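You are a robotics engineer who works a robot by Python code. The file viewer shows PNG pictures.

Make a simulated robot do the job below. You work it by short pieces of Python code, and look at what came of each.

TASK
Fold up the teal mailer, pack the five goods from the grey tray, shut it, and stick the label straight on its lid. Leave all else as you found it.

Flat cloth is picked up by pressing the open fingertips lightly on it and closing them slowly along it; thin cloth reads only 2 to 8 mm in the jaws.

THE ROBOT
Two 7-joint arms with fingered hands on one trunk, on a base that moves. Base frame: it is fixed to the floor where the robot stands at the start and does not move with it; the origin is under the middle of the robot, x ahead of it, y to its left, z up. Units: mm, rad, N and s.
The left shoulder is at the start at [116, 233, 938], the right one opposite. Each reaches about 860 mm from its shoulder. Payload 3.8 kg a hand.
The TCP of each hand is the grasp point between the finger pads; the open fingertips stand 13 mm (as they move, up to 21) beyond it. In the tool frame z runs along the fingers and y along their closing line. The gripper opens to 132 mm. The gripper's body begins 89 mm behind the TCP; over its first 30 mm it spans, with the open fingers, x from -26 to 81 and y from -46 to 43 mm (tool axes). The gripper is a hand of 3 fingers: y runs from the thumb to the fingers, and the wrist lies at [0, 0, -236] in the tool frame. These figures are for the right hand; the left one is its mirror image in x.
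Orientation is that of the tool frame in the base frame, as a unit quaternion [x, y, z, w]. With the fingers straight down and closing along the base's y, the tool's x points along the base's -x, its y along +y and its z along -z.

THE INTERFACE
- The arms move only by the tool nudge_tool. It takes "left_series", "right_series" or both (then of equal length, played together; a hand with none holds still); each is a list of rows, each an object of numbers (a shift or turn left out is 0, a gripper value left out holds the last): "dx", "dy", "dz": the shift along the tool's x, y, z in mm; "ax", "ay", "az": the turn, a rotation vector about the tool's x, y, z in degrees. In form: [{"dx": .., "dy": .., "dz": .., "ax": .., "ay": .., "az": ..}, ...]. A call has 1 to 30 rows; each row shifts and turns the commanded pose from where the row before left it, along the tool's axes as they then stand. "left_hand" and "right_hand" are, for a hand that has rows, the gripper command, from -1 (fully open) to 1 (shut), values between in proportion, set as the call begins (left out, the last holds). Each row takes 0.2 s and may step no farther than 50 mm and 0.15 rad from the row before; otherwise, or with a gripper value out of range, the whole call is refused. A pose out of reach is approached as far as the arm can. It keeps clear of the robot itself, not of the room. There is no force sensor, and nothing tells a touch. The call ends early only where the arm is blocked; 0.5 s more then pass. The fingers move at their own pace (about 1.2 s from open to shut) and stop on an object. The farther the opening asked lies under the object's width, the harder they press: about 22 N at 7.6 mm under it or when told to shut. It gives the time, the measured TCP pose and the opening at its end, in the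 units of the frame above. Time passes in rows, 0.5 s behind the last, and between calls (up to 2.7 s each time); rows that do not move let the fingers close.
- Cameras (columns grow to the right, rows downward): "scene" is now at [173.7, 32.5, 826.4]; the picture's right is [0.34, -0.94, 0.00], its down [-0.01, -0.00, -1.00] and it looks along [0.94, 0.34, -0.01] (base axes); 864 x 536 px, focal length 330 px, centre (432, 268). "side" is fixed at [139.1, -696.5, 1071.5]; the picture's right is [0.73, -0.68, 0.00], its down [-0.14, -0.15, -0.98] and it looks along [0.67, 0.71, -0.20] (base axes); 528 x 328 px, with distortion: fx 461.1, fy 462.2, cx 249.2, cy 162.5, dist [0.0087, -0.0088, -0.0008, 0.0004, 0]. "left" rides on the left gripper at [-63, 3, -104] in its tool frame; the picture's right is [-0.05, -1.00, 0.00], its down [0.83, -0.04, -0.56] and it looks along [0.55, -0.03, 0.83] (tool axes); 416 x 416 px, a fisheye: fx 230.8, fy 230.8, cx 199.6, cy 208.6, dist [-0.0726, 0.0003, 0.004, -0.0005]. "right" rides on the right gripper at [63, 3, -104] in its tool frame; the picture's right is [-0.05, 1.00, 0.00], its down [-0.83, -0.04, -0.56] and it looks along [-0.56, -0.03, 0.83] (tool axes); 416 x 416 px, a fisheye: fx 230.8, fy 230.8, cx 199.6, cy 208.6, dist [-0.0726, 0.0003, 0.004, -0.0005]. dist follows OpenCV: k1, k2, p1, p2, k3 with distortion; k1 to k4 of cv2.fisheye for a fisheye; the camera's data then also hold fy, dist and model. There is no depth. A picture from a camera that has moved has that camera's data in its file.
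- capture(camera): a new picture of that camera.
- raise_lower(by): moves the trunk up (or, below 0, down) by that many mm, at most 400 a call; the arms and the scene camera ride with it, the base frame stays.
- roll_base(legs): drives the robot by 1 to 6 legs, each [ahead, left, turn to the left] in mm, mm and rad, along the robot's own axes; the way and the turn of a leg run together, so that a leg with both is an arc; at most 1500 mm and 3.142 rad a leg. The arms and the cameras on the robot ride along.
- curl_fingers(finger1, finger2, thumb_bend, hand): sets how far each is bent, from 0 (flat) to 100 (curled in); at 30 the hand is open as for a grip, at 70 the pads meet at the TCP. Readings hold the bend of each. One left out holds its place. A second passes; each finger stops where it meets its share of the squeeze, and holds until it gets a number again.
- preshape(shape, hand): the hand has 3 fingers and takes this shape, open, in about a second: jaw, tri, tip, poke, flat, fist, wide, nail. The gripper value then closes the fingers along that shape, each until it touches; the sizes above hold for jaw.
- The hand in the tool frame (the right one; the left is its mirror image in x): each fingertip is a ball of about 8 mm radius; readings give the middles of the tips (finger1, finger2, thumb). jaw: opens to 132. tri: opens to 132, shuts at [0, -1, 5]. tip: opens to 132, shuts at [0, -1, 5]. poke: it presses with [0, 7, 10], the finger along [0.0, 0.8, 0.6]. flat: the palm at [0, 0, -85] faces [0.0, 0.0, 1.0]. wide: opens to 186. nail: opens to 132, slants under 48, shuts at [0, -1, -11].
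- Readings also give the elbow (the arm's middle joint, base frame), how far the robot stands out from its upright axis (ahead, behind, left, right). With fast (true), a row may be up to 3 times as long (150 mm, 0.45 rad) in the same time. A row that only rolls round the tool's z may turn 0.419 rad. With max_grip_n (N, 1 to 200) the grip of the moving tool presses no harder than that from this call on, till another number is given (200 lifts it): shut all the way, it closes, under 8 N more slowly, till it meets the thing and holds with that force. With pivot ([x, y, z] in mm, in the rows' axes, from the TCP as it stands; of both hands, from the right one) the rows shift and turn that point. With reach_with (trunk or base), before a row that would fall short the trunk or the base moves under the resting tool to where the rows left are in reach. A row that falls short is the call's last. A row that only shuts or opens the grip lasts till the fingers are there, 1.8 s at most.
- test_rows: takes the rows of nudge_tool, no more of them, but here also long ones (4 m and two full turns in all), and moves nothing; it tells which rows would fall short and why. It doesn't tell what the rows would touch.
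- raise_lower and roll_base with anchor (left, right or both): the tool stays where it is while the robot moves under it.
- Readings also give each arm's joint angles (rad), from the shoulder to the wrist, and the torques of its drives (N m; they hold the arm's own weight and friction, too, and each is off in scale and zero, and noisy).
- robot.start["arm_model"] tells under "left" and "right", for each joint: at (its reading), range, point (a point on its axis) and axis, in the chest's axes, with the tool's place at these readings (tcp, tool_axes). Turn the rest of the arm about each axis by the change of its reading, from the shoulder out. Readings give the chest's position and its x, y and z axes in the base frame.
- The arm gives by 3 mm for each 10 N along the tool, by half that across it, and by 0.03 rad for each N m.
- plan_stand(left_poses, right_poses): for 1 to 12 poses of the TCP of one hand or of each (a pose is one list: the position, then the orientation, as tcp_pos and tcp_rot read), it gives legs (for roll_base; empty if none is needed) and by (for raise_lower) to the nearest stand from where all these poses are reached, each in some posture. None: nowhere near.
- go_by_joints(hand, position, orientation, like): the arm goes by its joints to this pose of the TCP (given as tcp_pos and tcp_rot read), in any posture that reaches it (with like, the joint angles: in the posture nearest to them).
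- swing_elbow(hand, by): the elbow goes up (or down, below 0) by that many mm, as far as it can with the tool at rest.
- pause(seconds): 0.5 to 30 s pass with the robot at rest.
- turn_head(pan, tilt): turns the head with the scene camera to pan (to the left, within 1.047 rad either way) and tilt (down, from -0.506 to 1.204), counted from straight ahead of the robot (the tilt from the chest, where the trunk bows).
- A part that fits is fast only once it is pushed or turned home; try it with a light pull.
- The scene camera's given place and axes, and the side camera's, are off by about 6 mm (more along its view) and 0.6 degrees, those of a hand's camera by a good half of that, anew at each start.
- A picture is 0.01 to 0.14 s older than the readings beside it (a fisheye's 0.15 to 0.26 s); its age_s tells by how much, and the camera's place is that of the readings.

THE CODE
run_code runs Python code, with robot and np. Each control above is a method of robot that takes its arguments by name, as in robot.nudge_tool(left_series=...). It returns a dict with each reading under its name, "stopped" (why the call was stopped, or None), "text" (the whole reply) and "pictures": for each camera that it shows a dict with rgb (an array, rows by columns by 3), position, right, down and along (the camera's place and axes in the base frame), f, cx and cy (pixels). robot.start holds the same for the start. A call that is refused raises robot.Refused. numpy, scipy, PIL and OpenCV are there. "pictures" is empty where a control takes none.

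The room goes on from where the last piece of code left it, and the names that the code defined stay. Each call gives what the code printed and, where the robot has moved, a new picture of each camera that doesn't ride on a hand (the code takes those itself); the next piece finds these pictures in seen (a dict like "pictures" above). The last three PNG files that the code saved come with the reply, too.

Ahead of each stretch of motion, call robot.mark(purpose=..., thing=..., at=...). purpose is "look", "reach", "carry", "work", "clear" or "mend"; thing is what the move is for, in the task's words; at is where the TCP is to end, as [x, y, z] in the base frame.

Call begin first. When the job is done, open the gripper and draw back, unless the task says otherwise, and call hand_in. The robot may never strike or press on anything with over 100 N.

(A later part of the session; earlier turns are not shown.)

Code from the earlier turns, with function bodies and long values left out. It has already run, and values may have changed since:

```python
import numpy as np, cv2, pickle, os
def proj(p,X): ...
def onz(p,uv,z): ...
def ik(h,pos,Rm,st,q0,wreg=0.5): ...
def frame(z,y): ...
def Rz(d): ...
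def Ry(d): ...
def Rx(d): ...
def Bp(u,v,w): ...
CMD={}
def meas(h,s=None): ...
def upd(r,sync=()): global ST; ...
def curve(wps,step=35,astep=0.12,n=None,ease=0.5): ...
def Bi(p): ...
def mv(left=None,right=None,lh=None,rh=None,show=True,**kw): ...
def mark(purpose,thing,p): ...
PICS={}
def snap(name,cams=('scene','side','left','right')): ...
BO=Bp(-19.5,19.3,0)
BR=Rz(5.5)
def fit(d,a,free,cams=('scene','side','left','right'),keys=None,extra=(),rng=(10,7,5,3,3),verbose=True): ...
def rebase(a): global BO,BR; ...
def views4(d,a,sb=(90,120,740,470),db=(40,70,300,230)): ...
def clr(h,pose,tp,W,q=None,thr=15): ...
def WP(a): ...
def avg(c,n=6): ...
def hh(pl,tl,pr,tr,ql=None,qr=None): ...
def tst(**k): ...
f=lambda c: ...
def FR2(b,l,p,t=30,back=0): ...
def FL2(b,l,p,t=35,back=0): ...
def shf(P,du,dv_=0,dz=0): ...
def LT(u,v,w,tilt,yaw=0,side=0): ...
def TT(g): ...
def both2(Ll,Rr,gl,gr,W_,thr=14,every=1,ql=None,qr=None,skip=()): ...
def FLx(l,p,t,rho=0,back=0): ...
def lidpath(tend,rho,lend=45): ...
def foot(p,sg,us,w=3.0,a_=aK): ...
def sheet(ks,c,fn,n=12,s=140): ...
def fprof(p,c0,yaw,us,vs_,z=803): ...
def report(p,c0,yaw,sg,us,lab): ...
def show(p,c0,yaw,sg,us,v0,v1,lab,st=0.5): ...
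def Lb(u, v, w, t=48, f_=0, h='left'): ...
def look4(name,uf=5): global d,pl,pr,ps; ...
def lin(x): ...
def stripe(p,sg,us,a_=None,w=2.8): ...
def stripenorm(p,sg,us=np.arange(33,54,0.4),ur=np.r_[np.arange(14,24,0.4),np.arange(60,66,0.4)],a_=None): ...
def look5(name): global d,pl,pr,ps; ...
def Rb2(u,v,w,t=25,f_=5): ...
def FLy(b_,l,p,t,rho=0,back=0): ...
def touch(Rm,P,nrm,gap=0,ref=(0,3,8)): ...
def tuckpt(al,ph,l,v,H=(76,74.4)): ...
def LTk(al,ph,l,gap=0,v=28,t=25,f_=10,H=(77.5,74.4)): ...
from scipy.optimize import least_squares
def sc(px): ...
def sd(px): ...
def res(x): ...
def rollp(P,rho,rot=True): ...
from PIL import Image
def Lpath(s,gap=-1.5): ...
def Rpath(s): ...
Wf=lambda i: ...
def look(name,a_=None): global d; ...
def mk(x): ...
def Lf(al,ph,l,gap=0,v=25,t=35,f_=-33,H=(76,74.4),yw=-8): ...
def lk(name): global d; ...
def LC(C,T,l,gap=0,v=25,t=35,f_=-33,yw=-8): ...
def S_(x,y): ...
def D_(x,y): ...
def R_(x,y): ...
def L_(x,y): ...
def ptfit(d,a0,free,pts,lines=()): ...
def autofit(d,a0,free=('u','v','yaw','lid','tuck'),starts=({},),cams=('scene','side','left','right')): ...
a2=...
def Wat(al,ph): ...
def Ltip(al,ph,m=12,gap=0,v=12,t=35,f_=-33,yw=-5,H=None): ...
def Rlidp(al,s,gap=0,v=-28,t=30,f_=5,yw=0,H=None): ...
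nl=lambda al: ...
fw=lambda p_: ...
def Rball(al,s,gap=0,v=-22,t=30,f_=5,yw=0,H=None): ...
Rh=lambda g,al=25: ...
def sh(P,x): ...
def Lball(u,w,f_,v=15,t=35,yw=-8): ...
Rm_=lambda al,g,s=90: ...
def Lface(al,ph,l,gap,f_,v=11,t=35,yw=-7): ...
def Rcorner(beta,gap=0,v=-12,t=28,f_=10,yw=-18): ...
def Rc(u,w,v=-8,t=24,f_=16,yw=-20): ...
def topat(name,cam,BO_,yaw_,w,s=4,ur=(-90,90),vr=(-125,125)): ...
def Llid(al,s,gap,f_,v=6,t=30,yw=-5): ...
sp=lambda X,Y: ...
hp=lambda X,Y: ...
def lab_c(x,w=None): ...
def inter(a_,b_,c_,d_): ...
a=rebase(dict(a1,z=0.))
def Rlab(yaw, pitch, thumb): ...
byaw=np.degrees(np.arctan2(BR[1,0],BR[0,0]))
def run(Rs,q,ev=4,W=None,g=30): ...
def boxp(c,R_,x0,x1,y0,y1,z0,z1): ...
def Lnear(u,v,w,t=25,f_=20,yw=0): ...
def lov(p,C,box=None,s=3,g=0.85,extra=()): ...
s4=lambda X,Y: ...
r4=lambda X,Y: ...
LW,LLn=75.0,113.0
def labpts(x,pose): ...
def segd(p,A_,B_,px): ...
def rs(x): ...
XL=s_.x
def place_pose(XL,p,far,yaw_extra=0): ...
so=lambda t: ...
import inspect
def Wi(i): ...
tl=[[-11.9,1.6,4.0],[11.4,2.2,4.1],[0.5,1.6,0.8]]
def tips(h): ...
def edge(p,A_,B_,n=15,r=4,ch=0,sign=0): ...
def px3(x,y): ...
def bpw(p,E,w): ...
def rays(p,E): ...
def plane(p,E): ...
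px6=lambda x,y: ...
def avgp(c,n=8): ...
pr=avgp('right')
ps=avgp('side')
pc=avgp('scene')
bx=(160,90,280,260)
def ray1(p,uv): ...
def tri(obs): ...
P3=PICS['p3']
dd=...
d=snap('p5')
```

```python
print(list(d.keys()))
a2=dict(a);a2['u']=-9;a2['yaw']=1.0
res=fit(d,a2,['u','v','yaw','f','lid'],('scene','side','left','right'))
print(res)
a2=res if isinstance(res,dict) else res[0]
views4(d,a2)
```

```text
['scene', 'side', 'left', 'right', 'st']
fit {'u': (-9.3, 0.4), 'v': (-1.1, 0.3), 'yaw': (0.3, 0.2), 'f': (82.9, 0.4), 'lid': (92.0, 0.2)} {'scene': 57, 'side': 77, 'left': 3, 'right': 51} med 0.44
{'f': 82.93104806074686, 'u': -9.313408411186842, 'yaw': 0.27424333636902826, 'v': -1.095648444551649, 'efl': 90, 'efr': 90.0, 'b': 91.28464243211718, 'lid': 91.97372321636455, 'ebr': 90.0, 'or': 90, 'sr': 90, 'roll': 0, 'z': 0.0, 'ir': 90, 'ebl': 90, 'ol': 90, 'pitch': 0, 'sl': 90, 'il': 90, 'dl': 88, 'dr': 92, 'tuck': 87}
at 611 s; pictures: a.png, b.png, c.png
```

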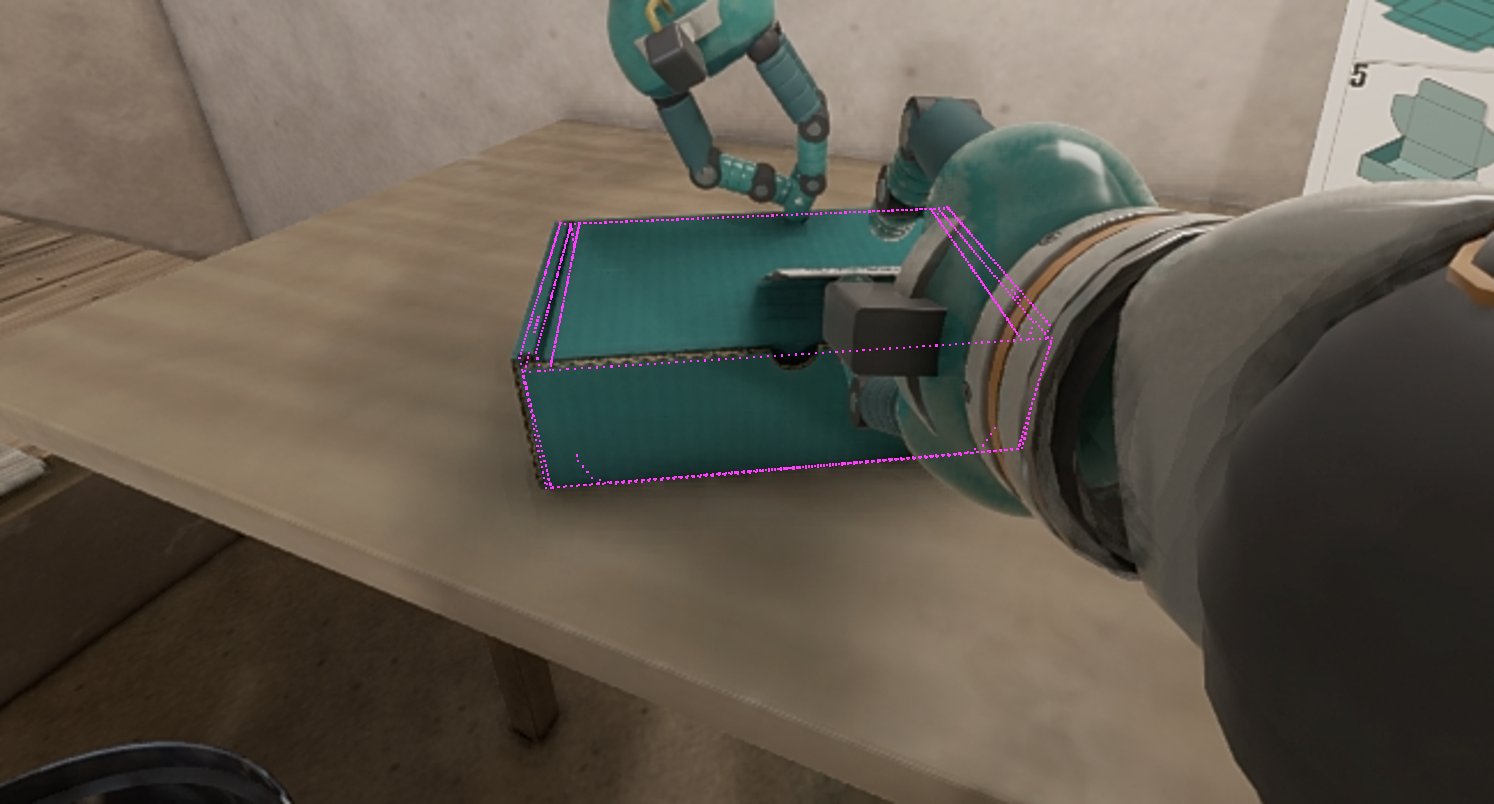

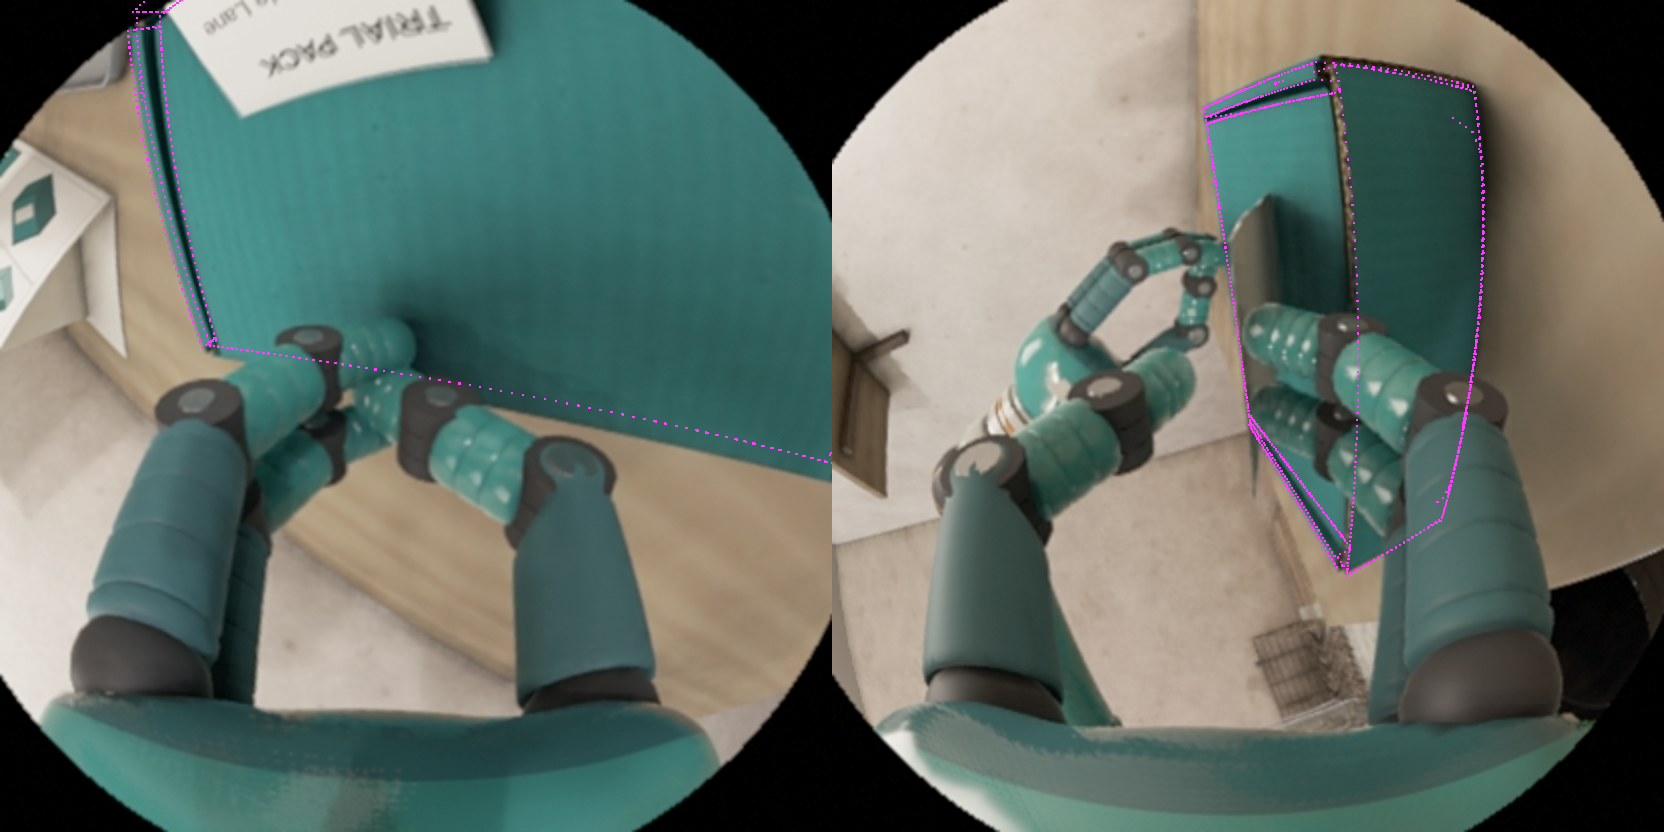

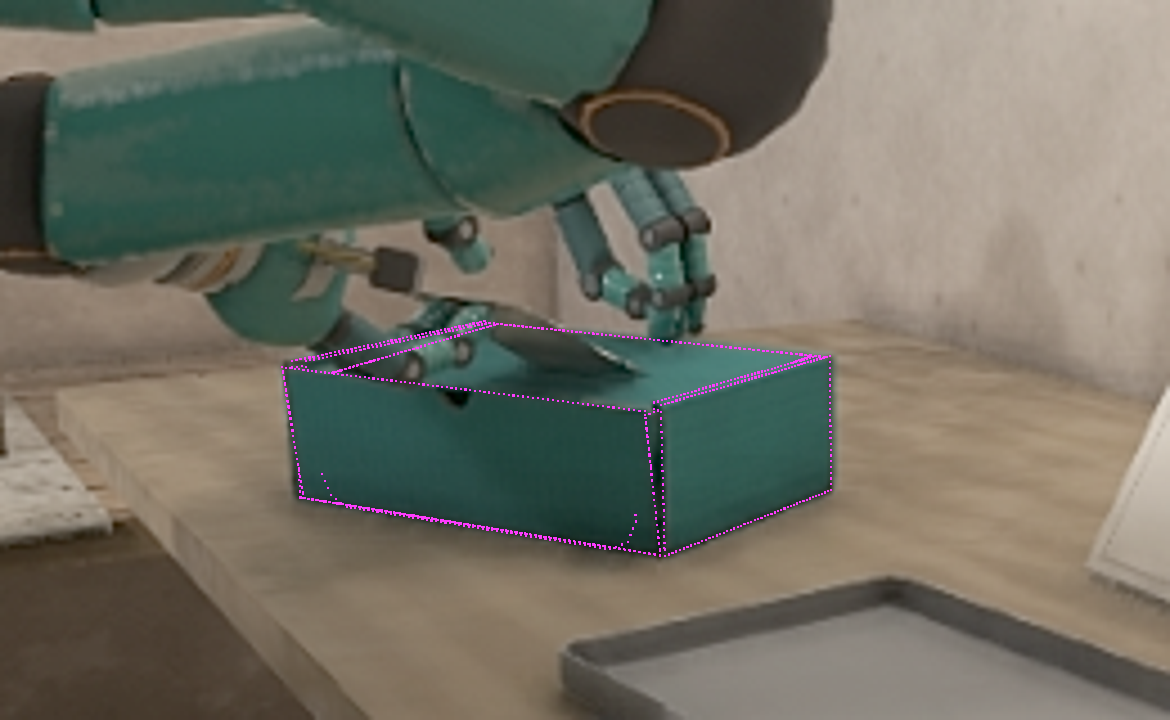

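```python
a2=dict(a);a2['u']=-9.3;a2['v']=-1;a2['yaw']=0.3
a2=fit(d,a2,['u','v','yaw'],('scene','side','left','right'))
print(a2)
Image.fromarray(np.hstack([lov(PICS['p0']['side'],None,(170,140,235,200),10,0.6),lov(ps,None,(168,141,233,201),10,0.6)])).save('a.png')
Image.fromarray(np.hstack([lov(PICS['p0']['scene'],None,(300,200,400,340),7,0.55),lov(pc,None,(299,204,399,344),7,0.55)])).save('b.png')
Image.fromarray(lov(pr,None,(170,15,340,300),4,0.6)).save('c.png')
```

```text
fit {'u': (-9.6, 0.2), 'v': (-1.1, 0.3), 'yaw': (0.1, 0.2)} {'scene': 55, 'side': 79, 'left': 2, 'right': 45} med 0.45
{'f': 87.7361968282821, 'u': -9.629333728076634, 'yaw': 0.11299941389066982, 'v': -1.0678533164731474, 'efl': 90, 'efr': 90.0, 'b': 91.28464243211718, 'lid': 91.98150338694235, 'ebr': 90.0, 'or': 90, 'sr': 90, 'roll': 0, 'z': 0.0, 'ir': 90, 'ebl': 90, 'ol': 90, 'pitch': 0, 'sl': 90, 'il': 90, 'dl': 88, 'dr': 92, 'tuck': 87}
at 611 s; pictures: a.png, b.png, c.png
```

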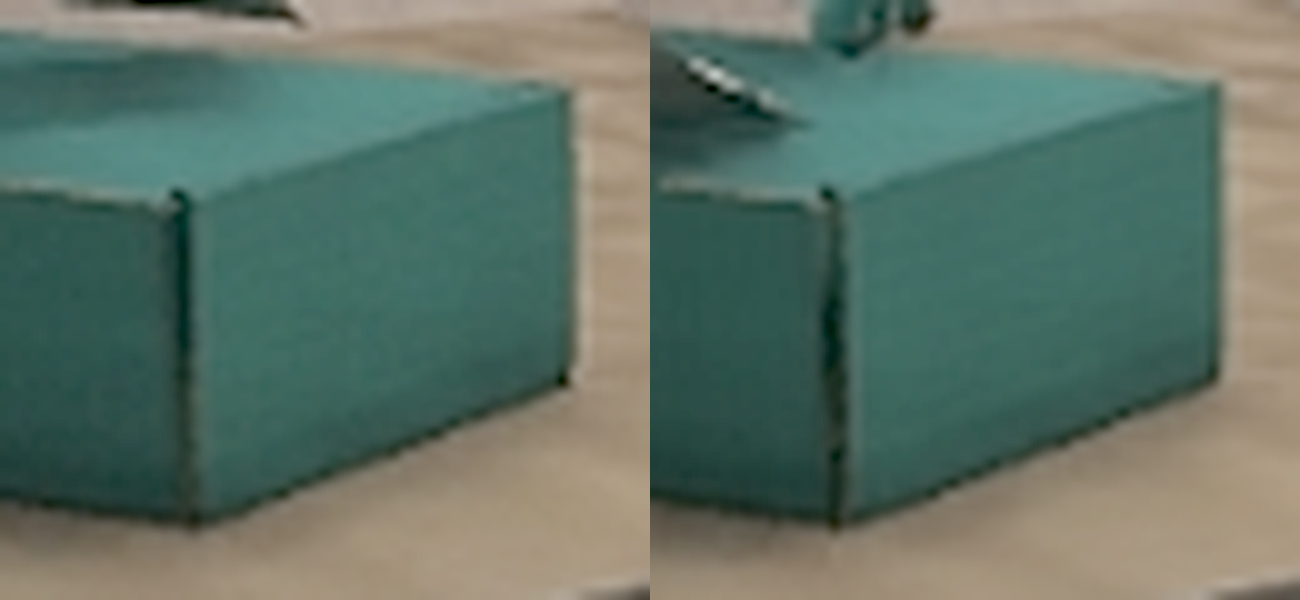

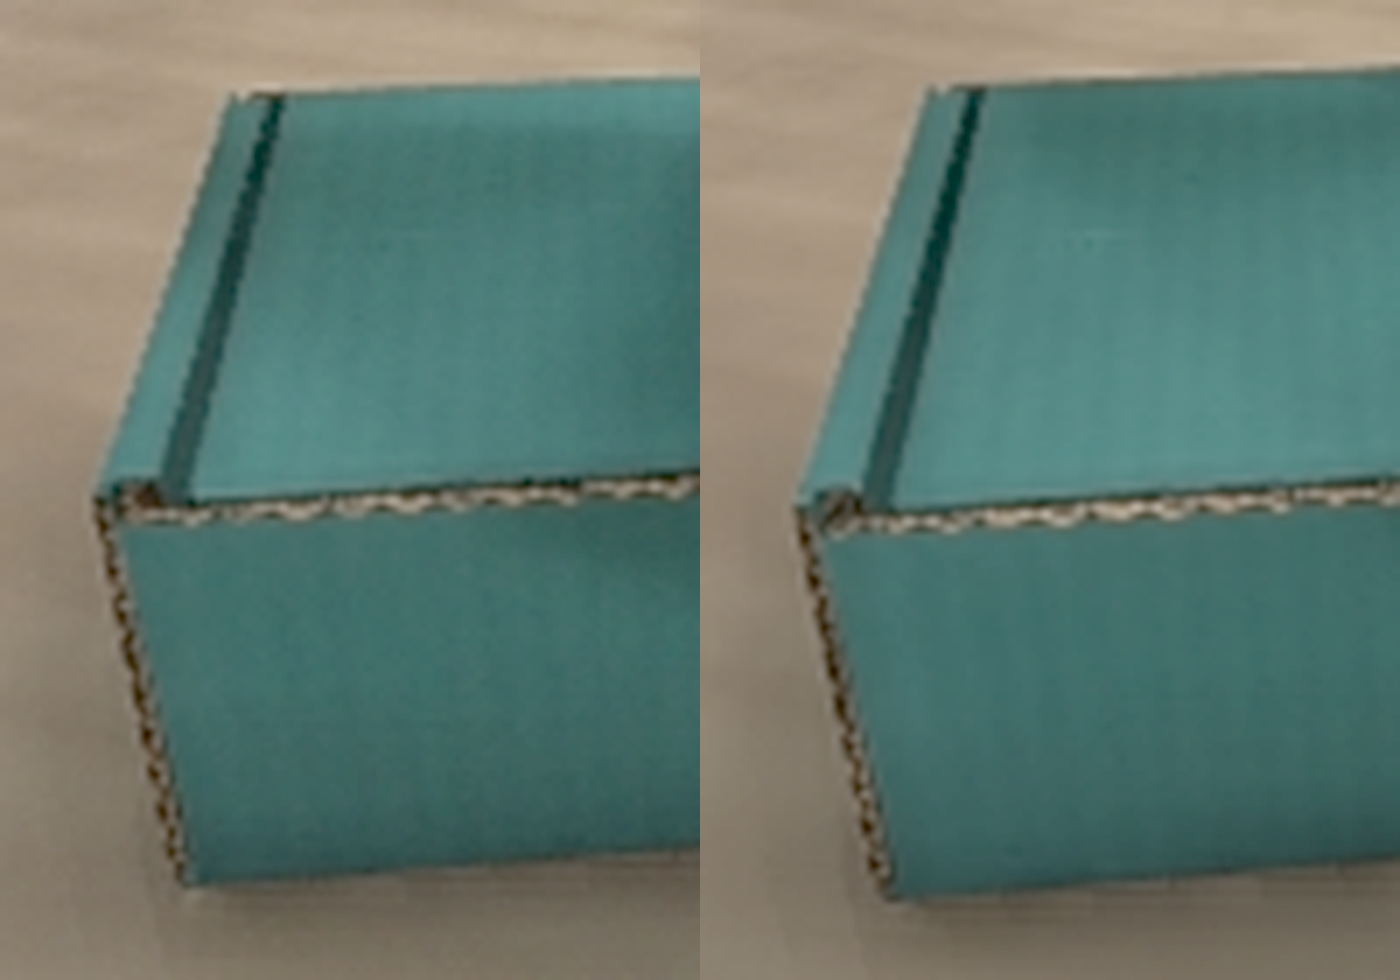

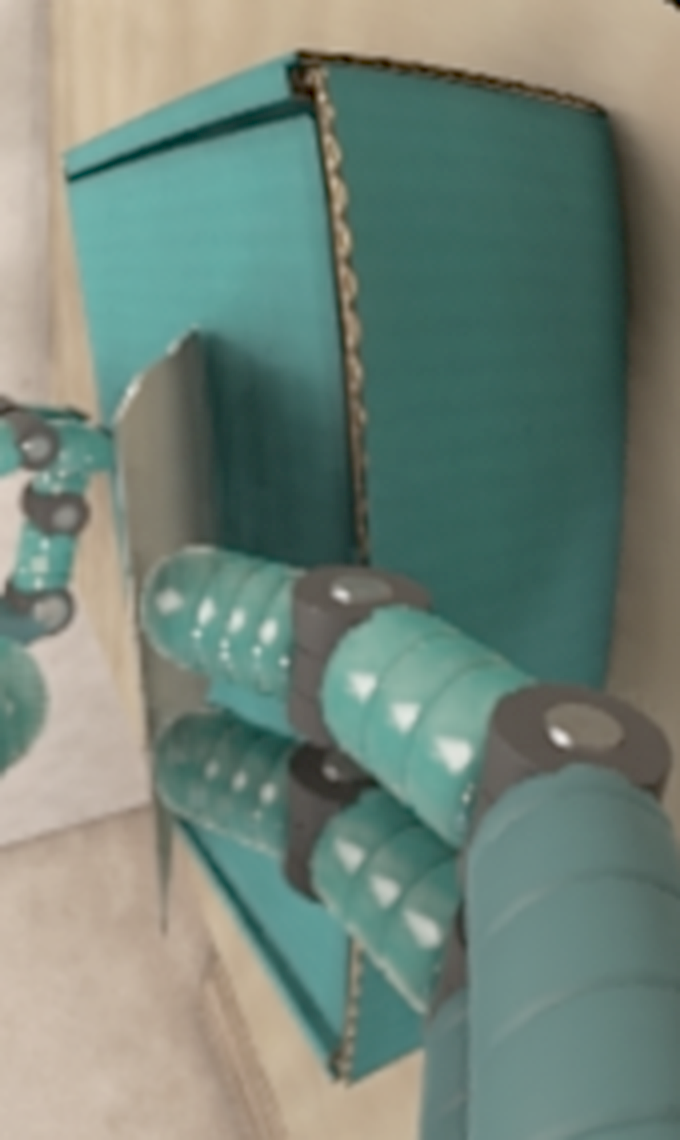

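```python
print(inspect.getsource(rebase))
BO_old=BO.copy()
a=rebase(a2) or a
print(a,BO,byaw)
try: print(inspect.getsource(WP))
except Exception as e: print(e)
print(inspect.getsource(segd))
```

```text
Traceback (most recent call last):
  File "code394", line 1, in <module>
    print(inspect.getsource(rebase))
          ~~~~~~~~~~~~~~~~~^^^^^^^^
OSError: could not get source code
at 611 s; pictures: none, as the robot has not moved
```

```python
BO_old=BO.copy();BR_old=BR.copy()
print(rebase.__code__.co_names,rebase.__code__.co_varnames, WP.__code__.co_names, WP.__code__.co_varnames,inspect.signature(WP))
ret=rebase(a2)
print(ret,a2,BO,byaw)
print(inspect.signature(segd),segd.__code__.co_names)
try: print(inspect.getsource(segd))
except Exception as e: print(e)
```

```text
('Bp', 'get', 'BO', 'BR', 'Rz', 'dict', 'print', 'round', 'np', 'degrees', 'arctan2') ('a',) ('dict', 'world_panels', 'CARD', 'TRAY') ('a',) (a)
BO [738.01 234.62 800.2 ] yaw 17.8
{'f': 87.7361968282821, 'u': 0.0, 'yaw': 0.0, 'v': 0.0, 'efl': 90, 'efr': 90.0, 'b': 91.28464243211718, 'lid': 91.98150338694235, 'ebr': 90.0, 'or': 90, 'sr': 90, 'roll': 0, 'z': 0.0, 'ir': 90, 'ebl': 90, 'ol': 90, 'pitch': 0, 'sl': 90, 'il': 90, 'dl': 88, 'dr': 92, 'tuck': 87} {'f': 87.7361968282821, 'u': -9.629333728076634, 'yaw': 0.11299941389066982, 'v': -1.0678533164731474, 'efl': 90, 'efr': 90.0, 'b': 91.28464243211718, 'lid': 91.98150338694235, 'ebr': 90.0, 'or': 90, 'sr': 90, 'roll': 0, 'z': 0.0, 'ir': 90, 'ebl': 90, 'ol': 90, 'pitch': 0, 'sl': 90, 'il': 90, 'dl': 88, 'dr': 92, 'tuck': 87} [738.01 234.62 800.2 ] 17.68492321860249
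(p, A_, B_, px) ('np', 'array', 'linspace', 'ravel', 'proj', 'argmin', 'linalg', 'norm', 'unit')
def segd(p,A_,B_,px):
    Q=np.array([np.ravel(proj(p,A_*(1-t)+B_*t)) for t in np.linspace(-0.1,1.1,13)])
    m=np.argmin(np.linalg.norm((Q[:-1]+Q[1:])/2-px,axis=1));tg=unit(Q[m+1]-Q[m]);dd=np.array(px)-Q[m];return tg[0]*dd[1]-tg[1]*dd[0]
at 611 s; pictures: none, as the robot has not moved
```

```python
a=ret;byaw=float(np.degrees(np.arctan2(BR[1,0],BR[0,0])));WB=WP(a)
tgt=[Bp(57.5,17.5,75.3),Bp(57.5,-57.5,75.3),Bp(-55.5,-57.5,73),Bp(-55.5,17.5,73)]
pose=meas('right');cR=CMD['right']
crop=lambda x,y,x0,y0,s:(x/s-0.5+x0,y/s-0.5+y0)
pL=d['left']
pts=[(pL,'R3',px3(367,178),1.0),(pL,'L3',px3(740,90),1.0),(pr,'R3',crop(198,328,170,15,4),1),(pr,'L0',crop(165,935,170,15,4),0.6),
     (pc,'L0',crop(330,510,400,190,10),1),(pc,'L3',crop(228,525,400,190,10),0.7),(pc,'L1',crop(280,475,400,190,10),0.5),(ps,'R3',crop(930,520,105,110,12),1),(ps,'L0',crop(330,302,105,110,12),0.7)]
eds=[(pL,'R2','R3',px3(250,5),1),(pL,'L2','L3',px3(706,2),1),(pr,'R1','R2',crop(122,412,170,15,4),1),(pr,'R2','R3',crop(180,345,170,15,4),1),(pc,'L0','R0',crop(800,503,400,190,10),1),(ps,'R2','R3',crop(820,445,105,110,12),1),(ps,'R1','R2',crop(700,372,105,110,12),1)]
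def lres(x,pose,pts,eds,x0):
    Lf_,Rt_=labpts(x,pose);G={'L%d'%i:Lf_[i] for i in range(4)};G.update({'R%d'%i:Rt_[i] for i in range(4)});r_=[]
    for p,k,px,w in pts: r_+=list((np.ravel(proj(p,G[k]))-px)*w)
    for p,k1,k2,px,w in eds: r_.append(segd(p,G[k1],G[k2],np.array(px))*w)
    r_.append((x[6]-x0[6])/3)
    return np.array(r_)
x0=XL.copy();x0[2]-=10
o=least_squares(lres,x0,args=(pose,pts,eds,x0),loss='soft_l1',f_scale=1.5);X5=o.x
print(XL,'\n',X5,o.fun.round(1))
Lf_,Rt_=labpts(X5,pose);poly=Lf_+Rt_[::-1];print([Bi(p).round(1) for p in poly]);print([Bi(t).round(1) for t in tips('right')])
Image.fromarray(np.hstack([lov(pL,poly,(60,0,280,200),4,0.85),lov(pr,poly,(160,70,280,270),4,0.6)])).save('a.png')
Image.fromarray(lov(ps,poly,(105,110,205,165),12,0.6)).save('b.png')
Image.fromarray(lov(pc,poly,(400,190,520,270),10,0.6)).save('c.png')
```

```text
[-9.47 -0.42  1.11 -0.38 -3.17 -2.73 43.17 16.45  3.18] 
 [ 2.17  1.54 -6.51 -0.27  8.3  -4.25 42.51  3.74 -3.04] [ 0.9 -0.3 -0.9 -0.  -0.7  2.1  0.7 -0.1 -0.5  0.3 -3.  -0.3 -1.   1.6  1.5  0.6 -3.1 -0.1 -0.7 -0.9  0.5 -1.8  1.2 -1.  -0.5 -0.2]
[array([-111.6,    9.1,  124.1]), array([-73.2,  10.1, 105.9]), array([-42.4,  10.9,  88.8]), array([-10.7,  11.7,  73.3]), array([ -9.3, -63.3,  72.3]), array([-41. , -64.1,  87.7]), array([-71.7, -64.9, 104.9]), array([-110.2,  -65.9,  123.1])]
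[array([-109.8,  -41. ,  114.4]), array([-109.2,  -17.3,  116. ]), array([-103.2,  -31.7,  142.6])]
at 611 s; pictures: a.png, b.png, c.png
```

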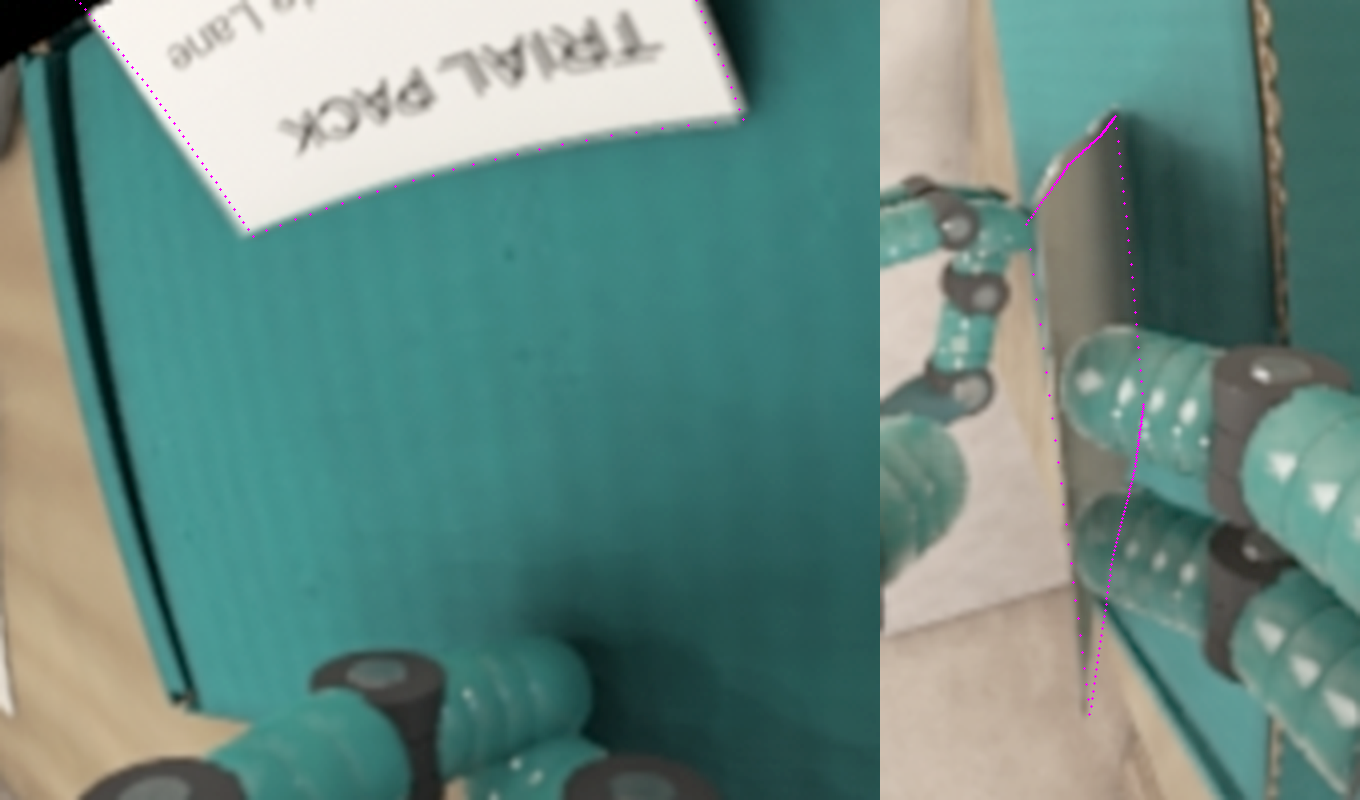

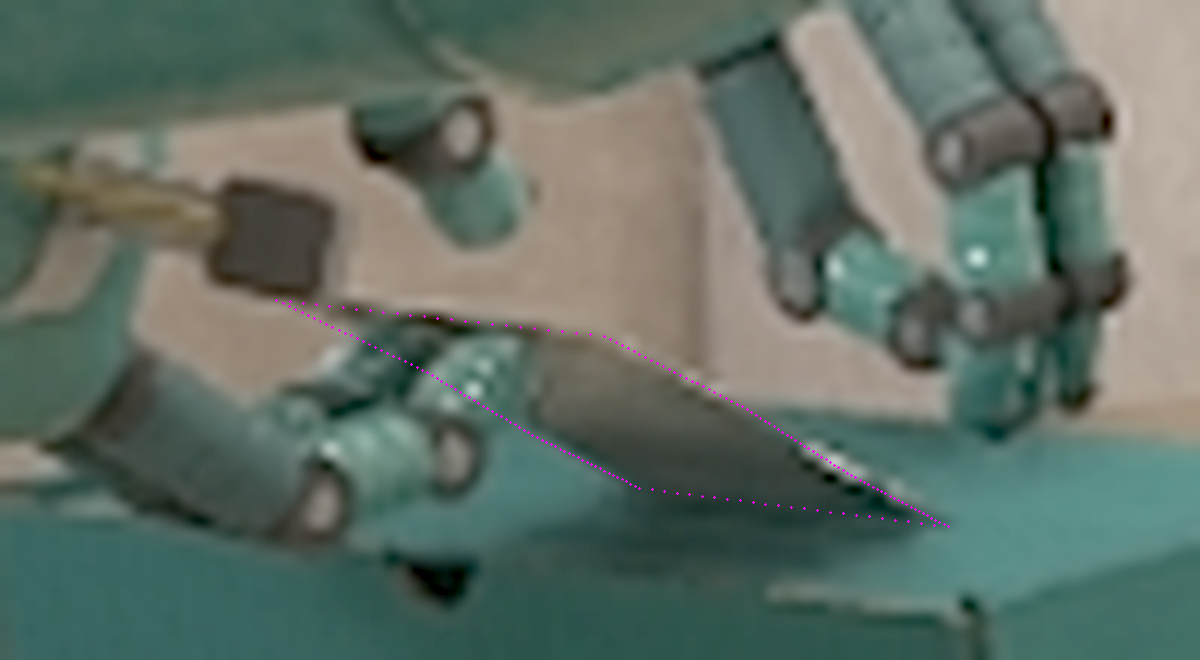

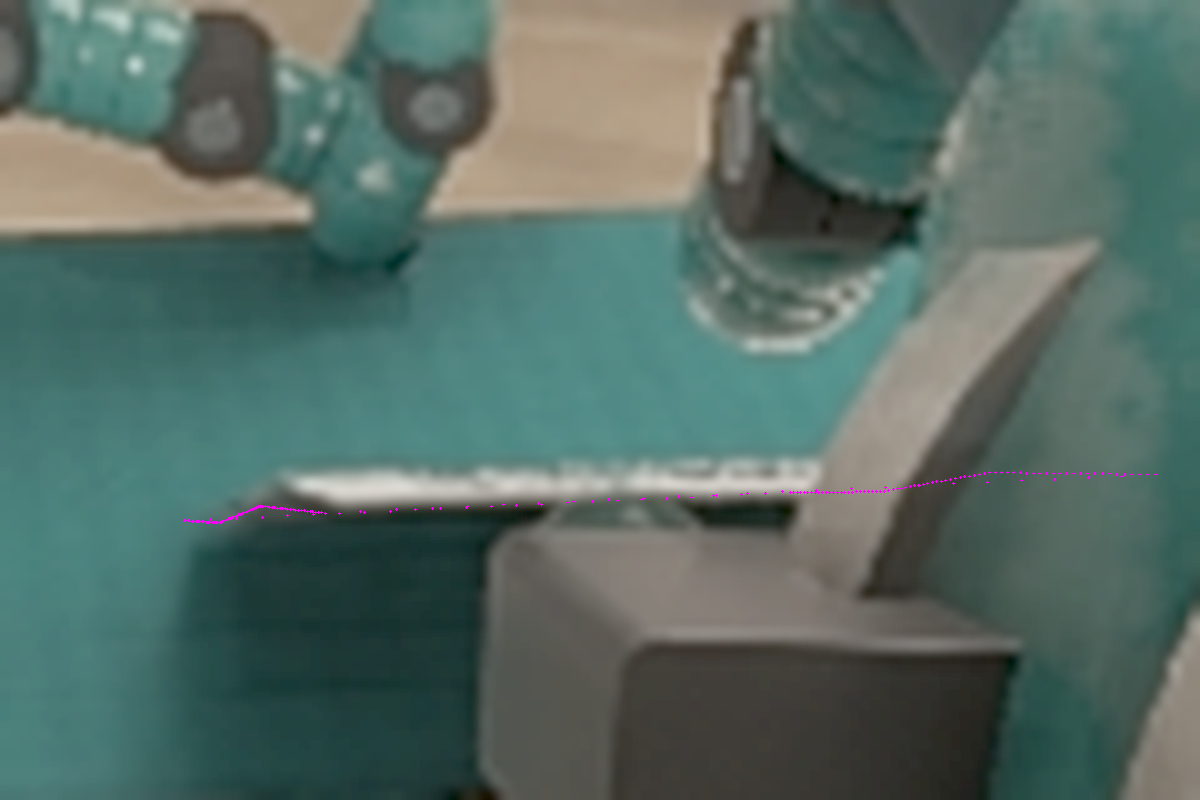

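```python
def Rlay(X,phi,psi,far=(57.5,-20,75.3),rad=None,dy=0,dr=0):
    """R pose: near segment at slope phi, hinge 1 on a circle about the far edge at elevation psi"""
    l1=X[6];rad=rad or (LLn-l1)-0.3
    Rseg=BR@Rz(dy)@Ry(phi)@Rx(dr)
    A_=Rseg@(Rz(X[3])@Ry(X[4])@Rx(X[5])).T
    h1=Bp(*far)+BR@Rz(dy)@np.array([-rad*np.cos(np.radians(psi)),0,rad*np.sin(np.radians(psi))])
    o=h1-Rseg@np.array([l1,0,0])
    return (o-A_@np.array(X[:3]),A_@frame((1,0,0),(0,0,-1)))
XP=XL.copy();XP[5]=-4.7;XP[0]=-7
path=[(14,40),(16,34),(22,30),(30,25),(38,18),(46,11),(52,5),(58,-0.5)]
Rs=[Rlay(XP,ph,ps_) for ph,ps_ in path]
q=np.array(ST['right_joint angles'])
for P,pp in zip(Rs,path):
    q,e=ik('right',*P,ST,q,0.5);print(pp,Bi(P[0]).round(1),q,round(e,1),f(clr('right',P,TT(0),WB,q,15)),f(clr('right',P,TT(14),WB,q,15)))
qR=q;PRf=Rs[-1]
ql0=np.array(ST['left_joint angles'])
for t,f_,yw in [(28,8,-8),(35,8,-8),(40,5,-8),(35,5,-25),(40,5,-25),(45,5,-20),(35,5,-40)]:
    P=Lnear(38,-21.5,82,t,f_,yw);ql,e=ik('left',*P,ST,ql0,0.5)
    print((t,f_,yw),ql[4:],round(e,1),hh(P,tl,PRf,TT(0),ql,qR),hh(P,tl,PRf,TT(14),ql,qR),hh(P,tl,PRf,TT(30),ql,qR),f(clr('left',P,tl,WB,ql,8)),[Bi(P[0]+P[1]@np.array(t_)).round(0) for t_ in tl[1:]])
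```

```text
(14, 40) [-31.3 -19.4 127.3] [ 1.29  0.59 -1.52  1.94 -0.18 -1.38 -1.31] 0.0 {'f': (10.6, 'f1.4')} {'f': (9.0, 'f1.4')}
(16, 34) [-35.4 -19.4 122.8] [ 1.29  0.6  -1.52  1.95 -0.14 -1.38 -1.32] 0.0 {'f': (9.6, 'f1.4')} {'f': (8.9, 'f1.4')}
(22, 30) [-36.9 -19.4 122.3] [ 1.32  0.61 -1.48  1.97  0.02 -1.37 -1.37] 0.0 {} {'f': (14.8, 'f1.6')}
(30, 25) [-37.6 -19.4 121.5] [ 1.37  0.62 -1.43  1.96  0.24 -1.35 -1.44] 0.0 {} {}
(38, 18) [-38.1 -19.4 118. ] [ 1.41  0.62 -1.39  1.91  0.45 -1.32 -1.52] 0.0 {} {}
(46, 11) [-37.  -19.4 113.6] [ 1.45  0.61 -1.35  1.84  0.65 -1.3  -1.62] 0.0 {} {}
(52, 5) [-35.2 -19.4 109. ] [ 1.47  0.6  -1.33  1.76  0.8  -1.3  -1.71] 0.0 {} {}
(58, -0.5) [-32.5 -19.4 104.7] [ 1.48  0.57 -1.3   1.66  0.94 -1.31 -1.81] 0.0 {} {'lid': (14.7, 'f1.14')}
(28, 8, -8) [-1.76  1.23  2.24] 0.0 (20.1, 2, 34) (18.7, 2, 34) (16.8, 3, 37) {'b': (7.8, 'f2.14'), 'lid': (-0.4, 'f1.14')} [array([ 61., -25.,  85.]), array([ 50., -22.,  86.])]
(35, 8, -8) [-1.69  1.18  2.15] 0.0 (22.4, 3, 34) (21.5, 3, 34) (17.6, 4, 38) {'b': (7.8, 'f2.14'), 'lid': (-0.4, 'f1.14')} [array([ 61., -25.,  85.]), array([ 50., -22.,  86.])]
(40, 5, -8) [-1.61  1.2   2.05] 0.0 (27.4, 3, 34) (25.6, 4, 37) (21.0, 4, 38) {'b': (7.0, 'f2.14'), 'lid': (-0.3, 'f1.14')} [array([ 61., -25.,  84.]), array([ 50., -21.,  85.])]
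(35, 5, -25) [-1.57  1.4   1.6 ] 0.0 (25.3, 4, 34) (23.0, 4, 37) (18.4, 4, 38) {'b': (6.7, 'th.7'), 'lid': (-0.4, 'f1.14')} [array([ 59., -32.,  84.]), array([ 50., -25.,  86.])]
(40, 5, -25) [-1.52  1.42  1.48] 0.0 (27.0, 4, 34) (24.9, 4, 37) (20.3, 4, 38) {'b': (1.4, 'th.4'), 'lid': (-0.3, 'f1.14')} [array([ 59., -32.,  84.]), array([ 50., -25.,  85.])]
(45, 5, -20) [-1.48  1.36  1.6 ] 0.0 (29.0, 4, 34) (27.1, 4, 37) (22.5, 4, 38) {'b': (-3.7, 'th.4'), 'lid': (-4.1, 'th.4')} [array([ 60., -30.,  84.]), array([ 50., -24.,  85.])]
(35, 5, -40) [-0.95  1.43  1.22] 17.8 (24.0, 4, 34) (21.6, 4, 37) (16.9, 4, 38) {'b': (4.4, 'th.8'), 'lid': (-0.4, 'f1.14')} [array([ 55., -37.,  84.]), array([ 48., -28.,  86.])]
at 611 s; pictures: none, as the robot has not moved
```

```python
LH=Lnear(46,20,120,30,8,-8)
for P,pp in zip(Rs,path): print(pp,hh(LH,tl,P,TT(0))[0],end='; ')
L0=CMD['left']
Ls=curve([L0,sh(L0,[-1,4,14]),LH],n=5)
Rh=[CMD['right']]*5
print(tst(left=Ls,right=Rh))
mark('mend','label',CMD['right'][0])
r=mv(Ls,Rh,None,1.0)
d=snap('p6');pose=meas('right')
Lf_,Rt_=labpts(XP,pose);poly=Lf_+Rt_[::-1]
Image.fromarray(np.hstack([lov(d['left'],poly,(40,0,300,220),3,0.85),lov(d['right'],poly,(140,60,280,280),3,0.6)])).save('a.png')
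Image.fromarray(lov(d['side'],poly,(105,110,205,165),12,0.6)).save('b.png')
Image.fromarray(lov(d['scene'],poly,(400,190,520,270),10,0.6)).save('c.png')
```

```text
(14, 40) 56.6; (16, 34) 61.1; (22, 30) 62.1; (30, 25) 62.5; (38, 18) 59.7; (46, 11) 51.2; (52, 5) 44.8; (58, -0.5) 38.7; every row is in reach
t 614.9 stopped: None chest [168.2, 142.0, 1178.3]
left box [ 57.4  23.1 125. ] err [-0.4  1.6  0.8] fkerr [-0.7  1.2  2.1] rot [-0.  -0.4 -0.1] F [ 0.2  0.2 -0.1] gap 0.0 wide [72.0, 72.0, 70.0]
   tips [[45.7, 21.4, 120.6], [69.6, 17.2, 123.7], [57.6, 21.3, 125.2]] tool [[-11.9, 1.6, 4.0], [12.6, 2.0, 4.8], [0.5, 1.6, 0.8]] q [1.264, 0.634, -0.775, 1.154, -1.691, 1.292, 2.222]
right box [-111.2  -30.5  129.8] err [0.6 1.5 1.5] fkerr [0.2 1.1 2. ] rot [-0.   0.1 -0. ] F [-1.3  0.  -2.8] gap 1.4 wide [71.0, 69.0, 71.0]
   tips [[-108.7, -41.8, 122.5], [-110.6, -17.3, 119.3], [-106.7, -31.3, 134.7]] tool [[11.9, 5.3, 4.4], [-12.3, 10.9, 3.9], [0.4, -6.1, 2.9]] q [1.222, 0.658, -1.587, 2.215, -0.276, -1.592, -1.312]
at 615 s; pictures: scene, side, a.png, b.png, c.png
```

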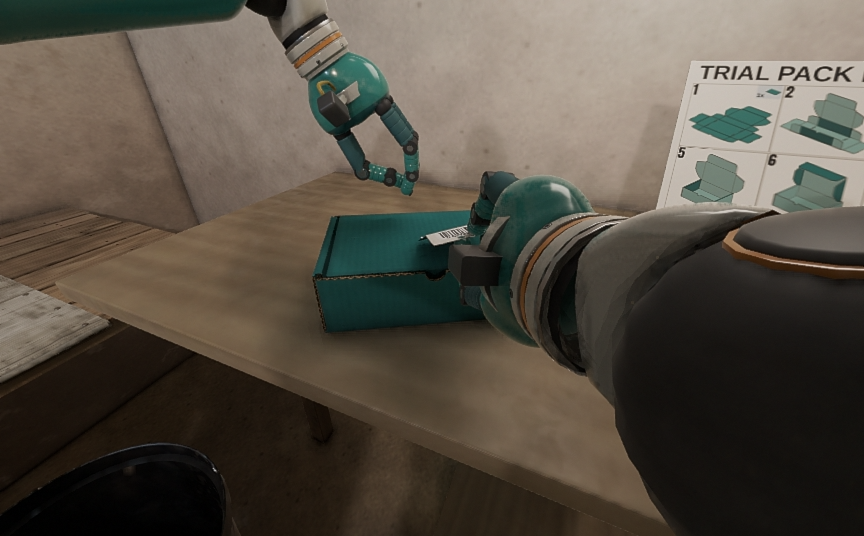

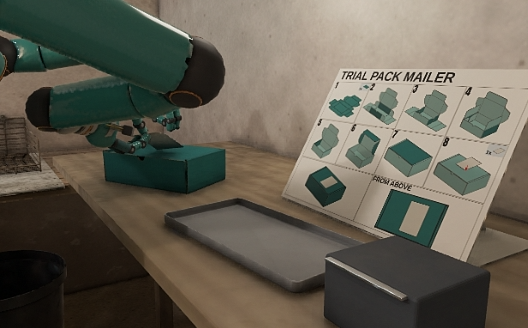

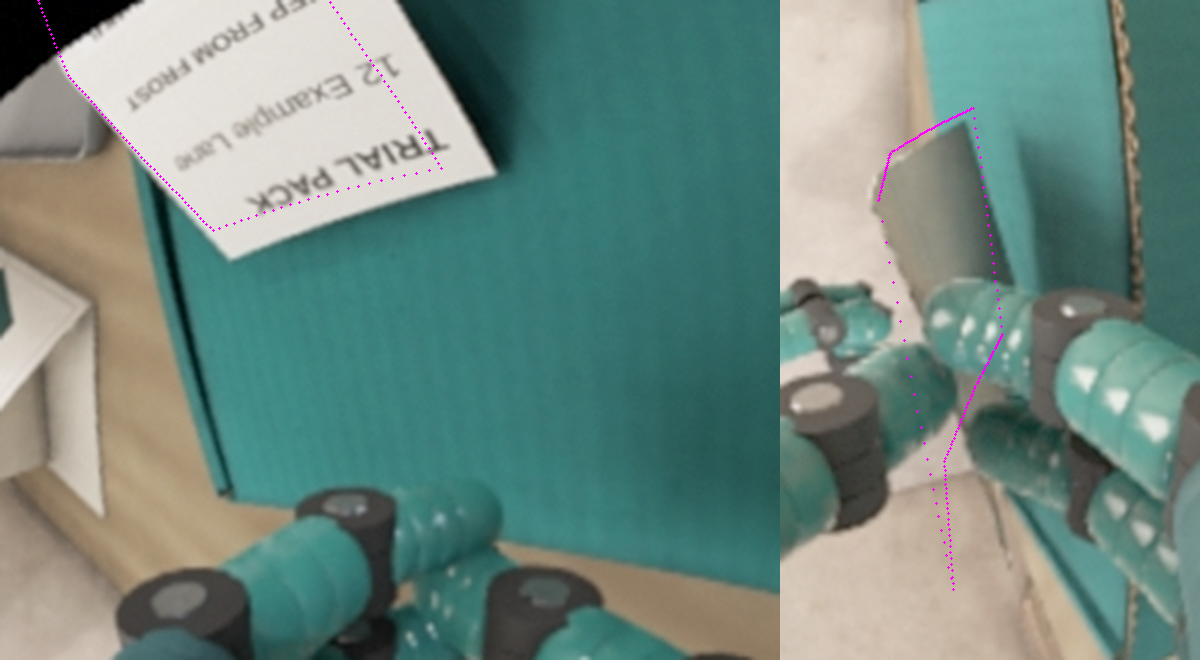

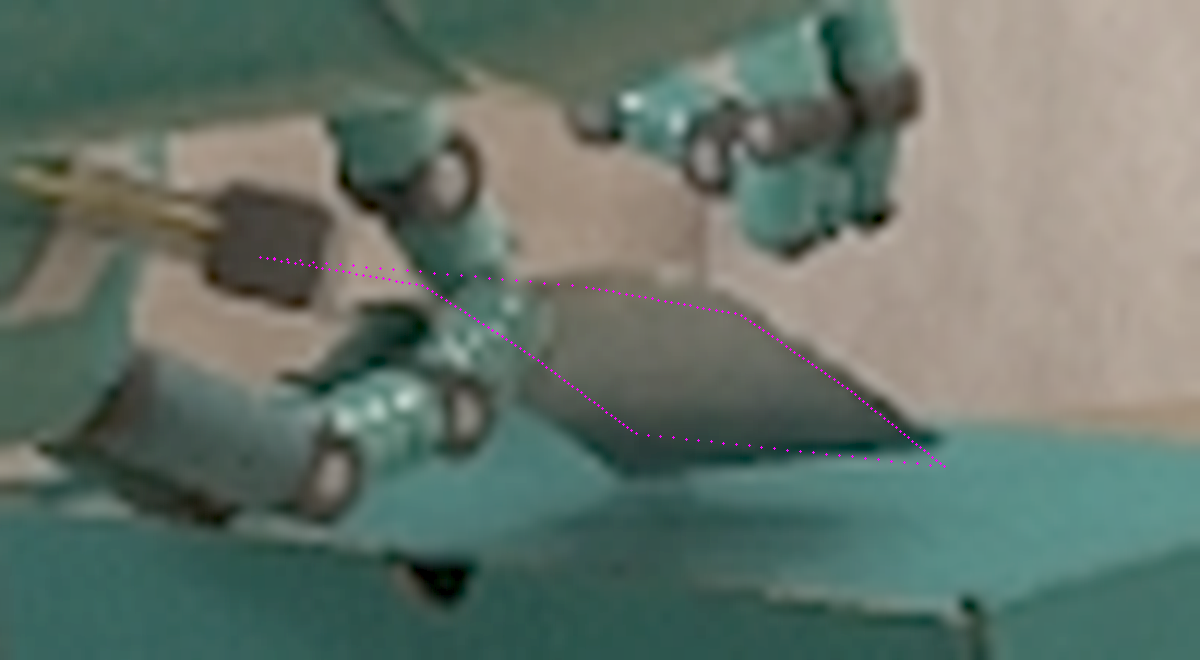

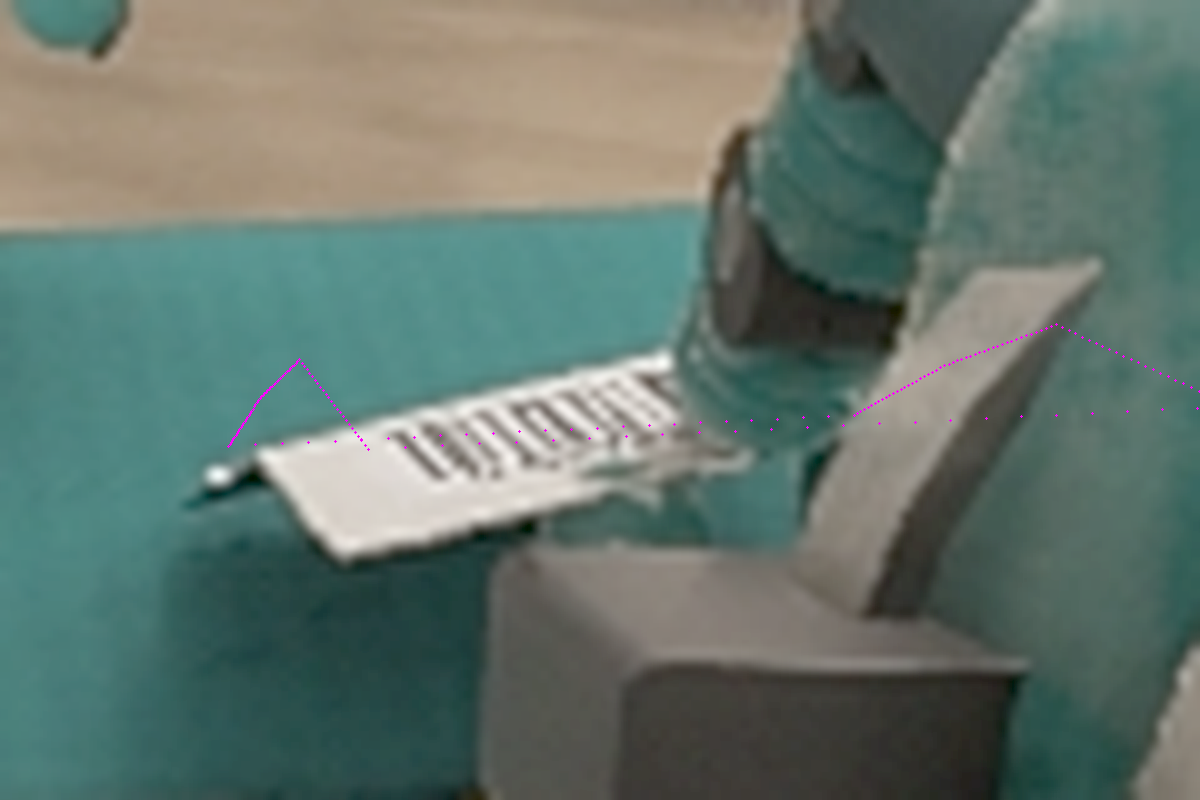

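```python
pL=avgp('left',6);pr=avgp('right',6);ps=avgp('side',6);pc=avgp('scene',6)
cl=lambda x,y:crop(x,y,40,0,3);cr=lambda x,y:crop(x-780,y,140,60,3);cs=lambda x,y:crop(x,y,105,110,12);cc=lambda x,y:crop(x,y,400,190,10)
pts=[(pL,'R3',cl(230,260),1),(pL,'L3',cl(497,173),1),(pr,'R3',cr(965,122),1),(pr,'R0',cr(873,205),0.7),(pr,'R1',cr(893,162),0.4),(ps,'R3',cs(940,437),1),(ps,'L3',cs(622,478),0.7),
     (pc,'L0',cc(342,562),1),(pc,'L1',cc(255,455),0.5),(pc,'L3',cc(185,505),0.7)]
eds=[(pL,'L2','L3',cl(450,90),1),(pL,'L1','L2',cl(398,2),1),(pL,'R2','R3',cl(165,180),1),(pL,'R1','R2',cl(95,100),1),(pr,'R3','L3',cr(1012,283),1),(pr,'R0','L0',cr(918,315),1),(pr,'R0','L0',cr(963,410),1),
     (pc,'L0','R0',cc(520,515),1),(pc,'L1','R1',cc(665,355),0.7),(ps,'R2','R3',cs(840,370),1),(ps,'L2','L3',cs(560,432),0.7)]
x0=XL.copy();x0[0]=0;x0[5]=-15
o=least_squares(lres,x0,args=(pose,pts,eds,x0),loss='soft_l1',f_scale=1.5);X6=o.x
print(XL,'\n',X6,o.fun.round(1))
Lf_,Rt_=labpts(X6,pose);poly=Lf_+Rt_[::-1];print([Bi(p).round(1) for p in poly]);print([Bi(t).round(1) for t in tips('right')])
A_=pose[1]@frame((1,0,0),(0,0,-1)).T;Rs_=A_@Rz(X6[3])@Ry(X6[4])@Rx(X6[5]);o0=pose[0]+A_@X6[:3]
print('tips in label frame',[(Rs_.T@(t-o0)).round(1) for t in tips('right')])
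Image.fromarray(np.hstack([lov(pL,poly,(40,0,300,220),3,0.85),lov(pr,poly,(140,60,280,280),3,0.6)])).save('a.png')
Image.fromarray(lov(ps,poly,(105,110,205,165),12,0.6)).save('b.png')
Image.fromarray(np.vstack([lov(pc,poly,(410,215,490,255),14,0.7),lov(pc,None,(410,215,490,255),14,0.8)])).save('c.png')
```

```text
[-9.47 -0.42  1.11 -0.38 -3.17 -2.73 43.17 16.45  3.18] 
 [  0.28   1.4   -3.81   3.53  -2.84 -14.3   43.33  17.96  -2.79] [ 1.4  0.2 -1.   0.4 -0.4  2.2  1.2  0.3 -0.2  1.4  0.5  1.3  0.1  0.1  0.1  0.9 -0.3  0.7 -0.6  0.9 -0.5 -1.3  0.4 -0.9  0.1 -0.2 -3.7 -1.3 -1.2 -0.9 -0.5
  0.1]
[array([-116.2,    8.1,  120.9]), array([-74.3,  11.3, 110.5]), array([-44.6,  12. ,  92.3]), array([-14.1,  13. ,  75.4]), array([ -5.9, -60.8,  86. ]), array([-36.4, -61.8, 102.8]), array([-66. , -62.5, 121.1]), array([-108. ,  -65.7,  131.5])]
[array([-108.7,  -41.8,  122.5]), array([-110.6,  -17.3,  119.3]), array([-106.7,  -31.3,  134.7])]
tips in label frame [array([  3.2, -12.7,  -4.9]), array([ 3.9, 12.1, -4.4]), array([ 3. , -4.3,  9. ])]
at 620 s; pictures: a.png, b.png, c.png
```

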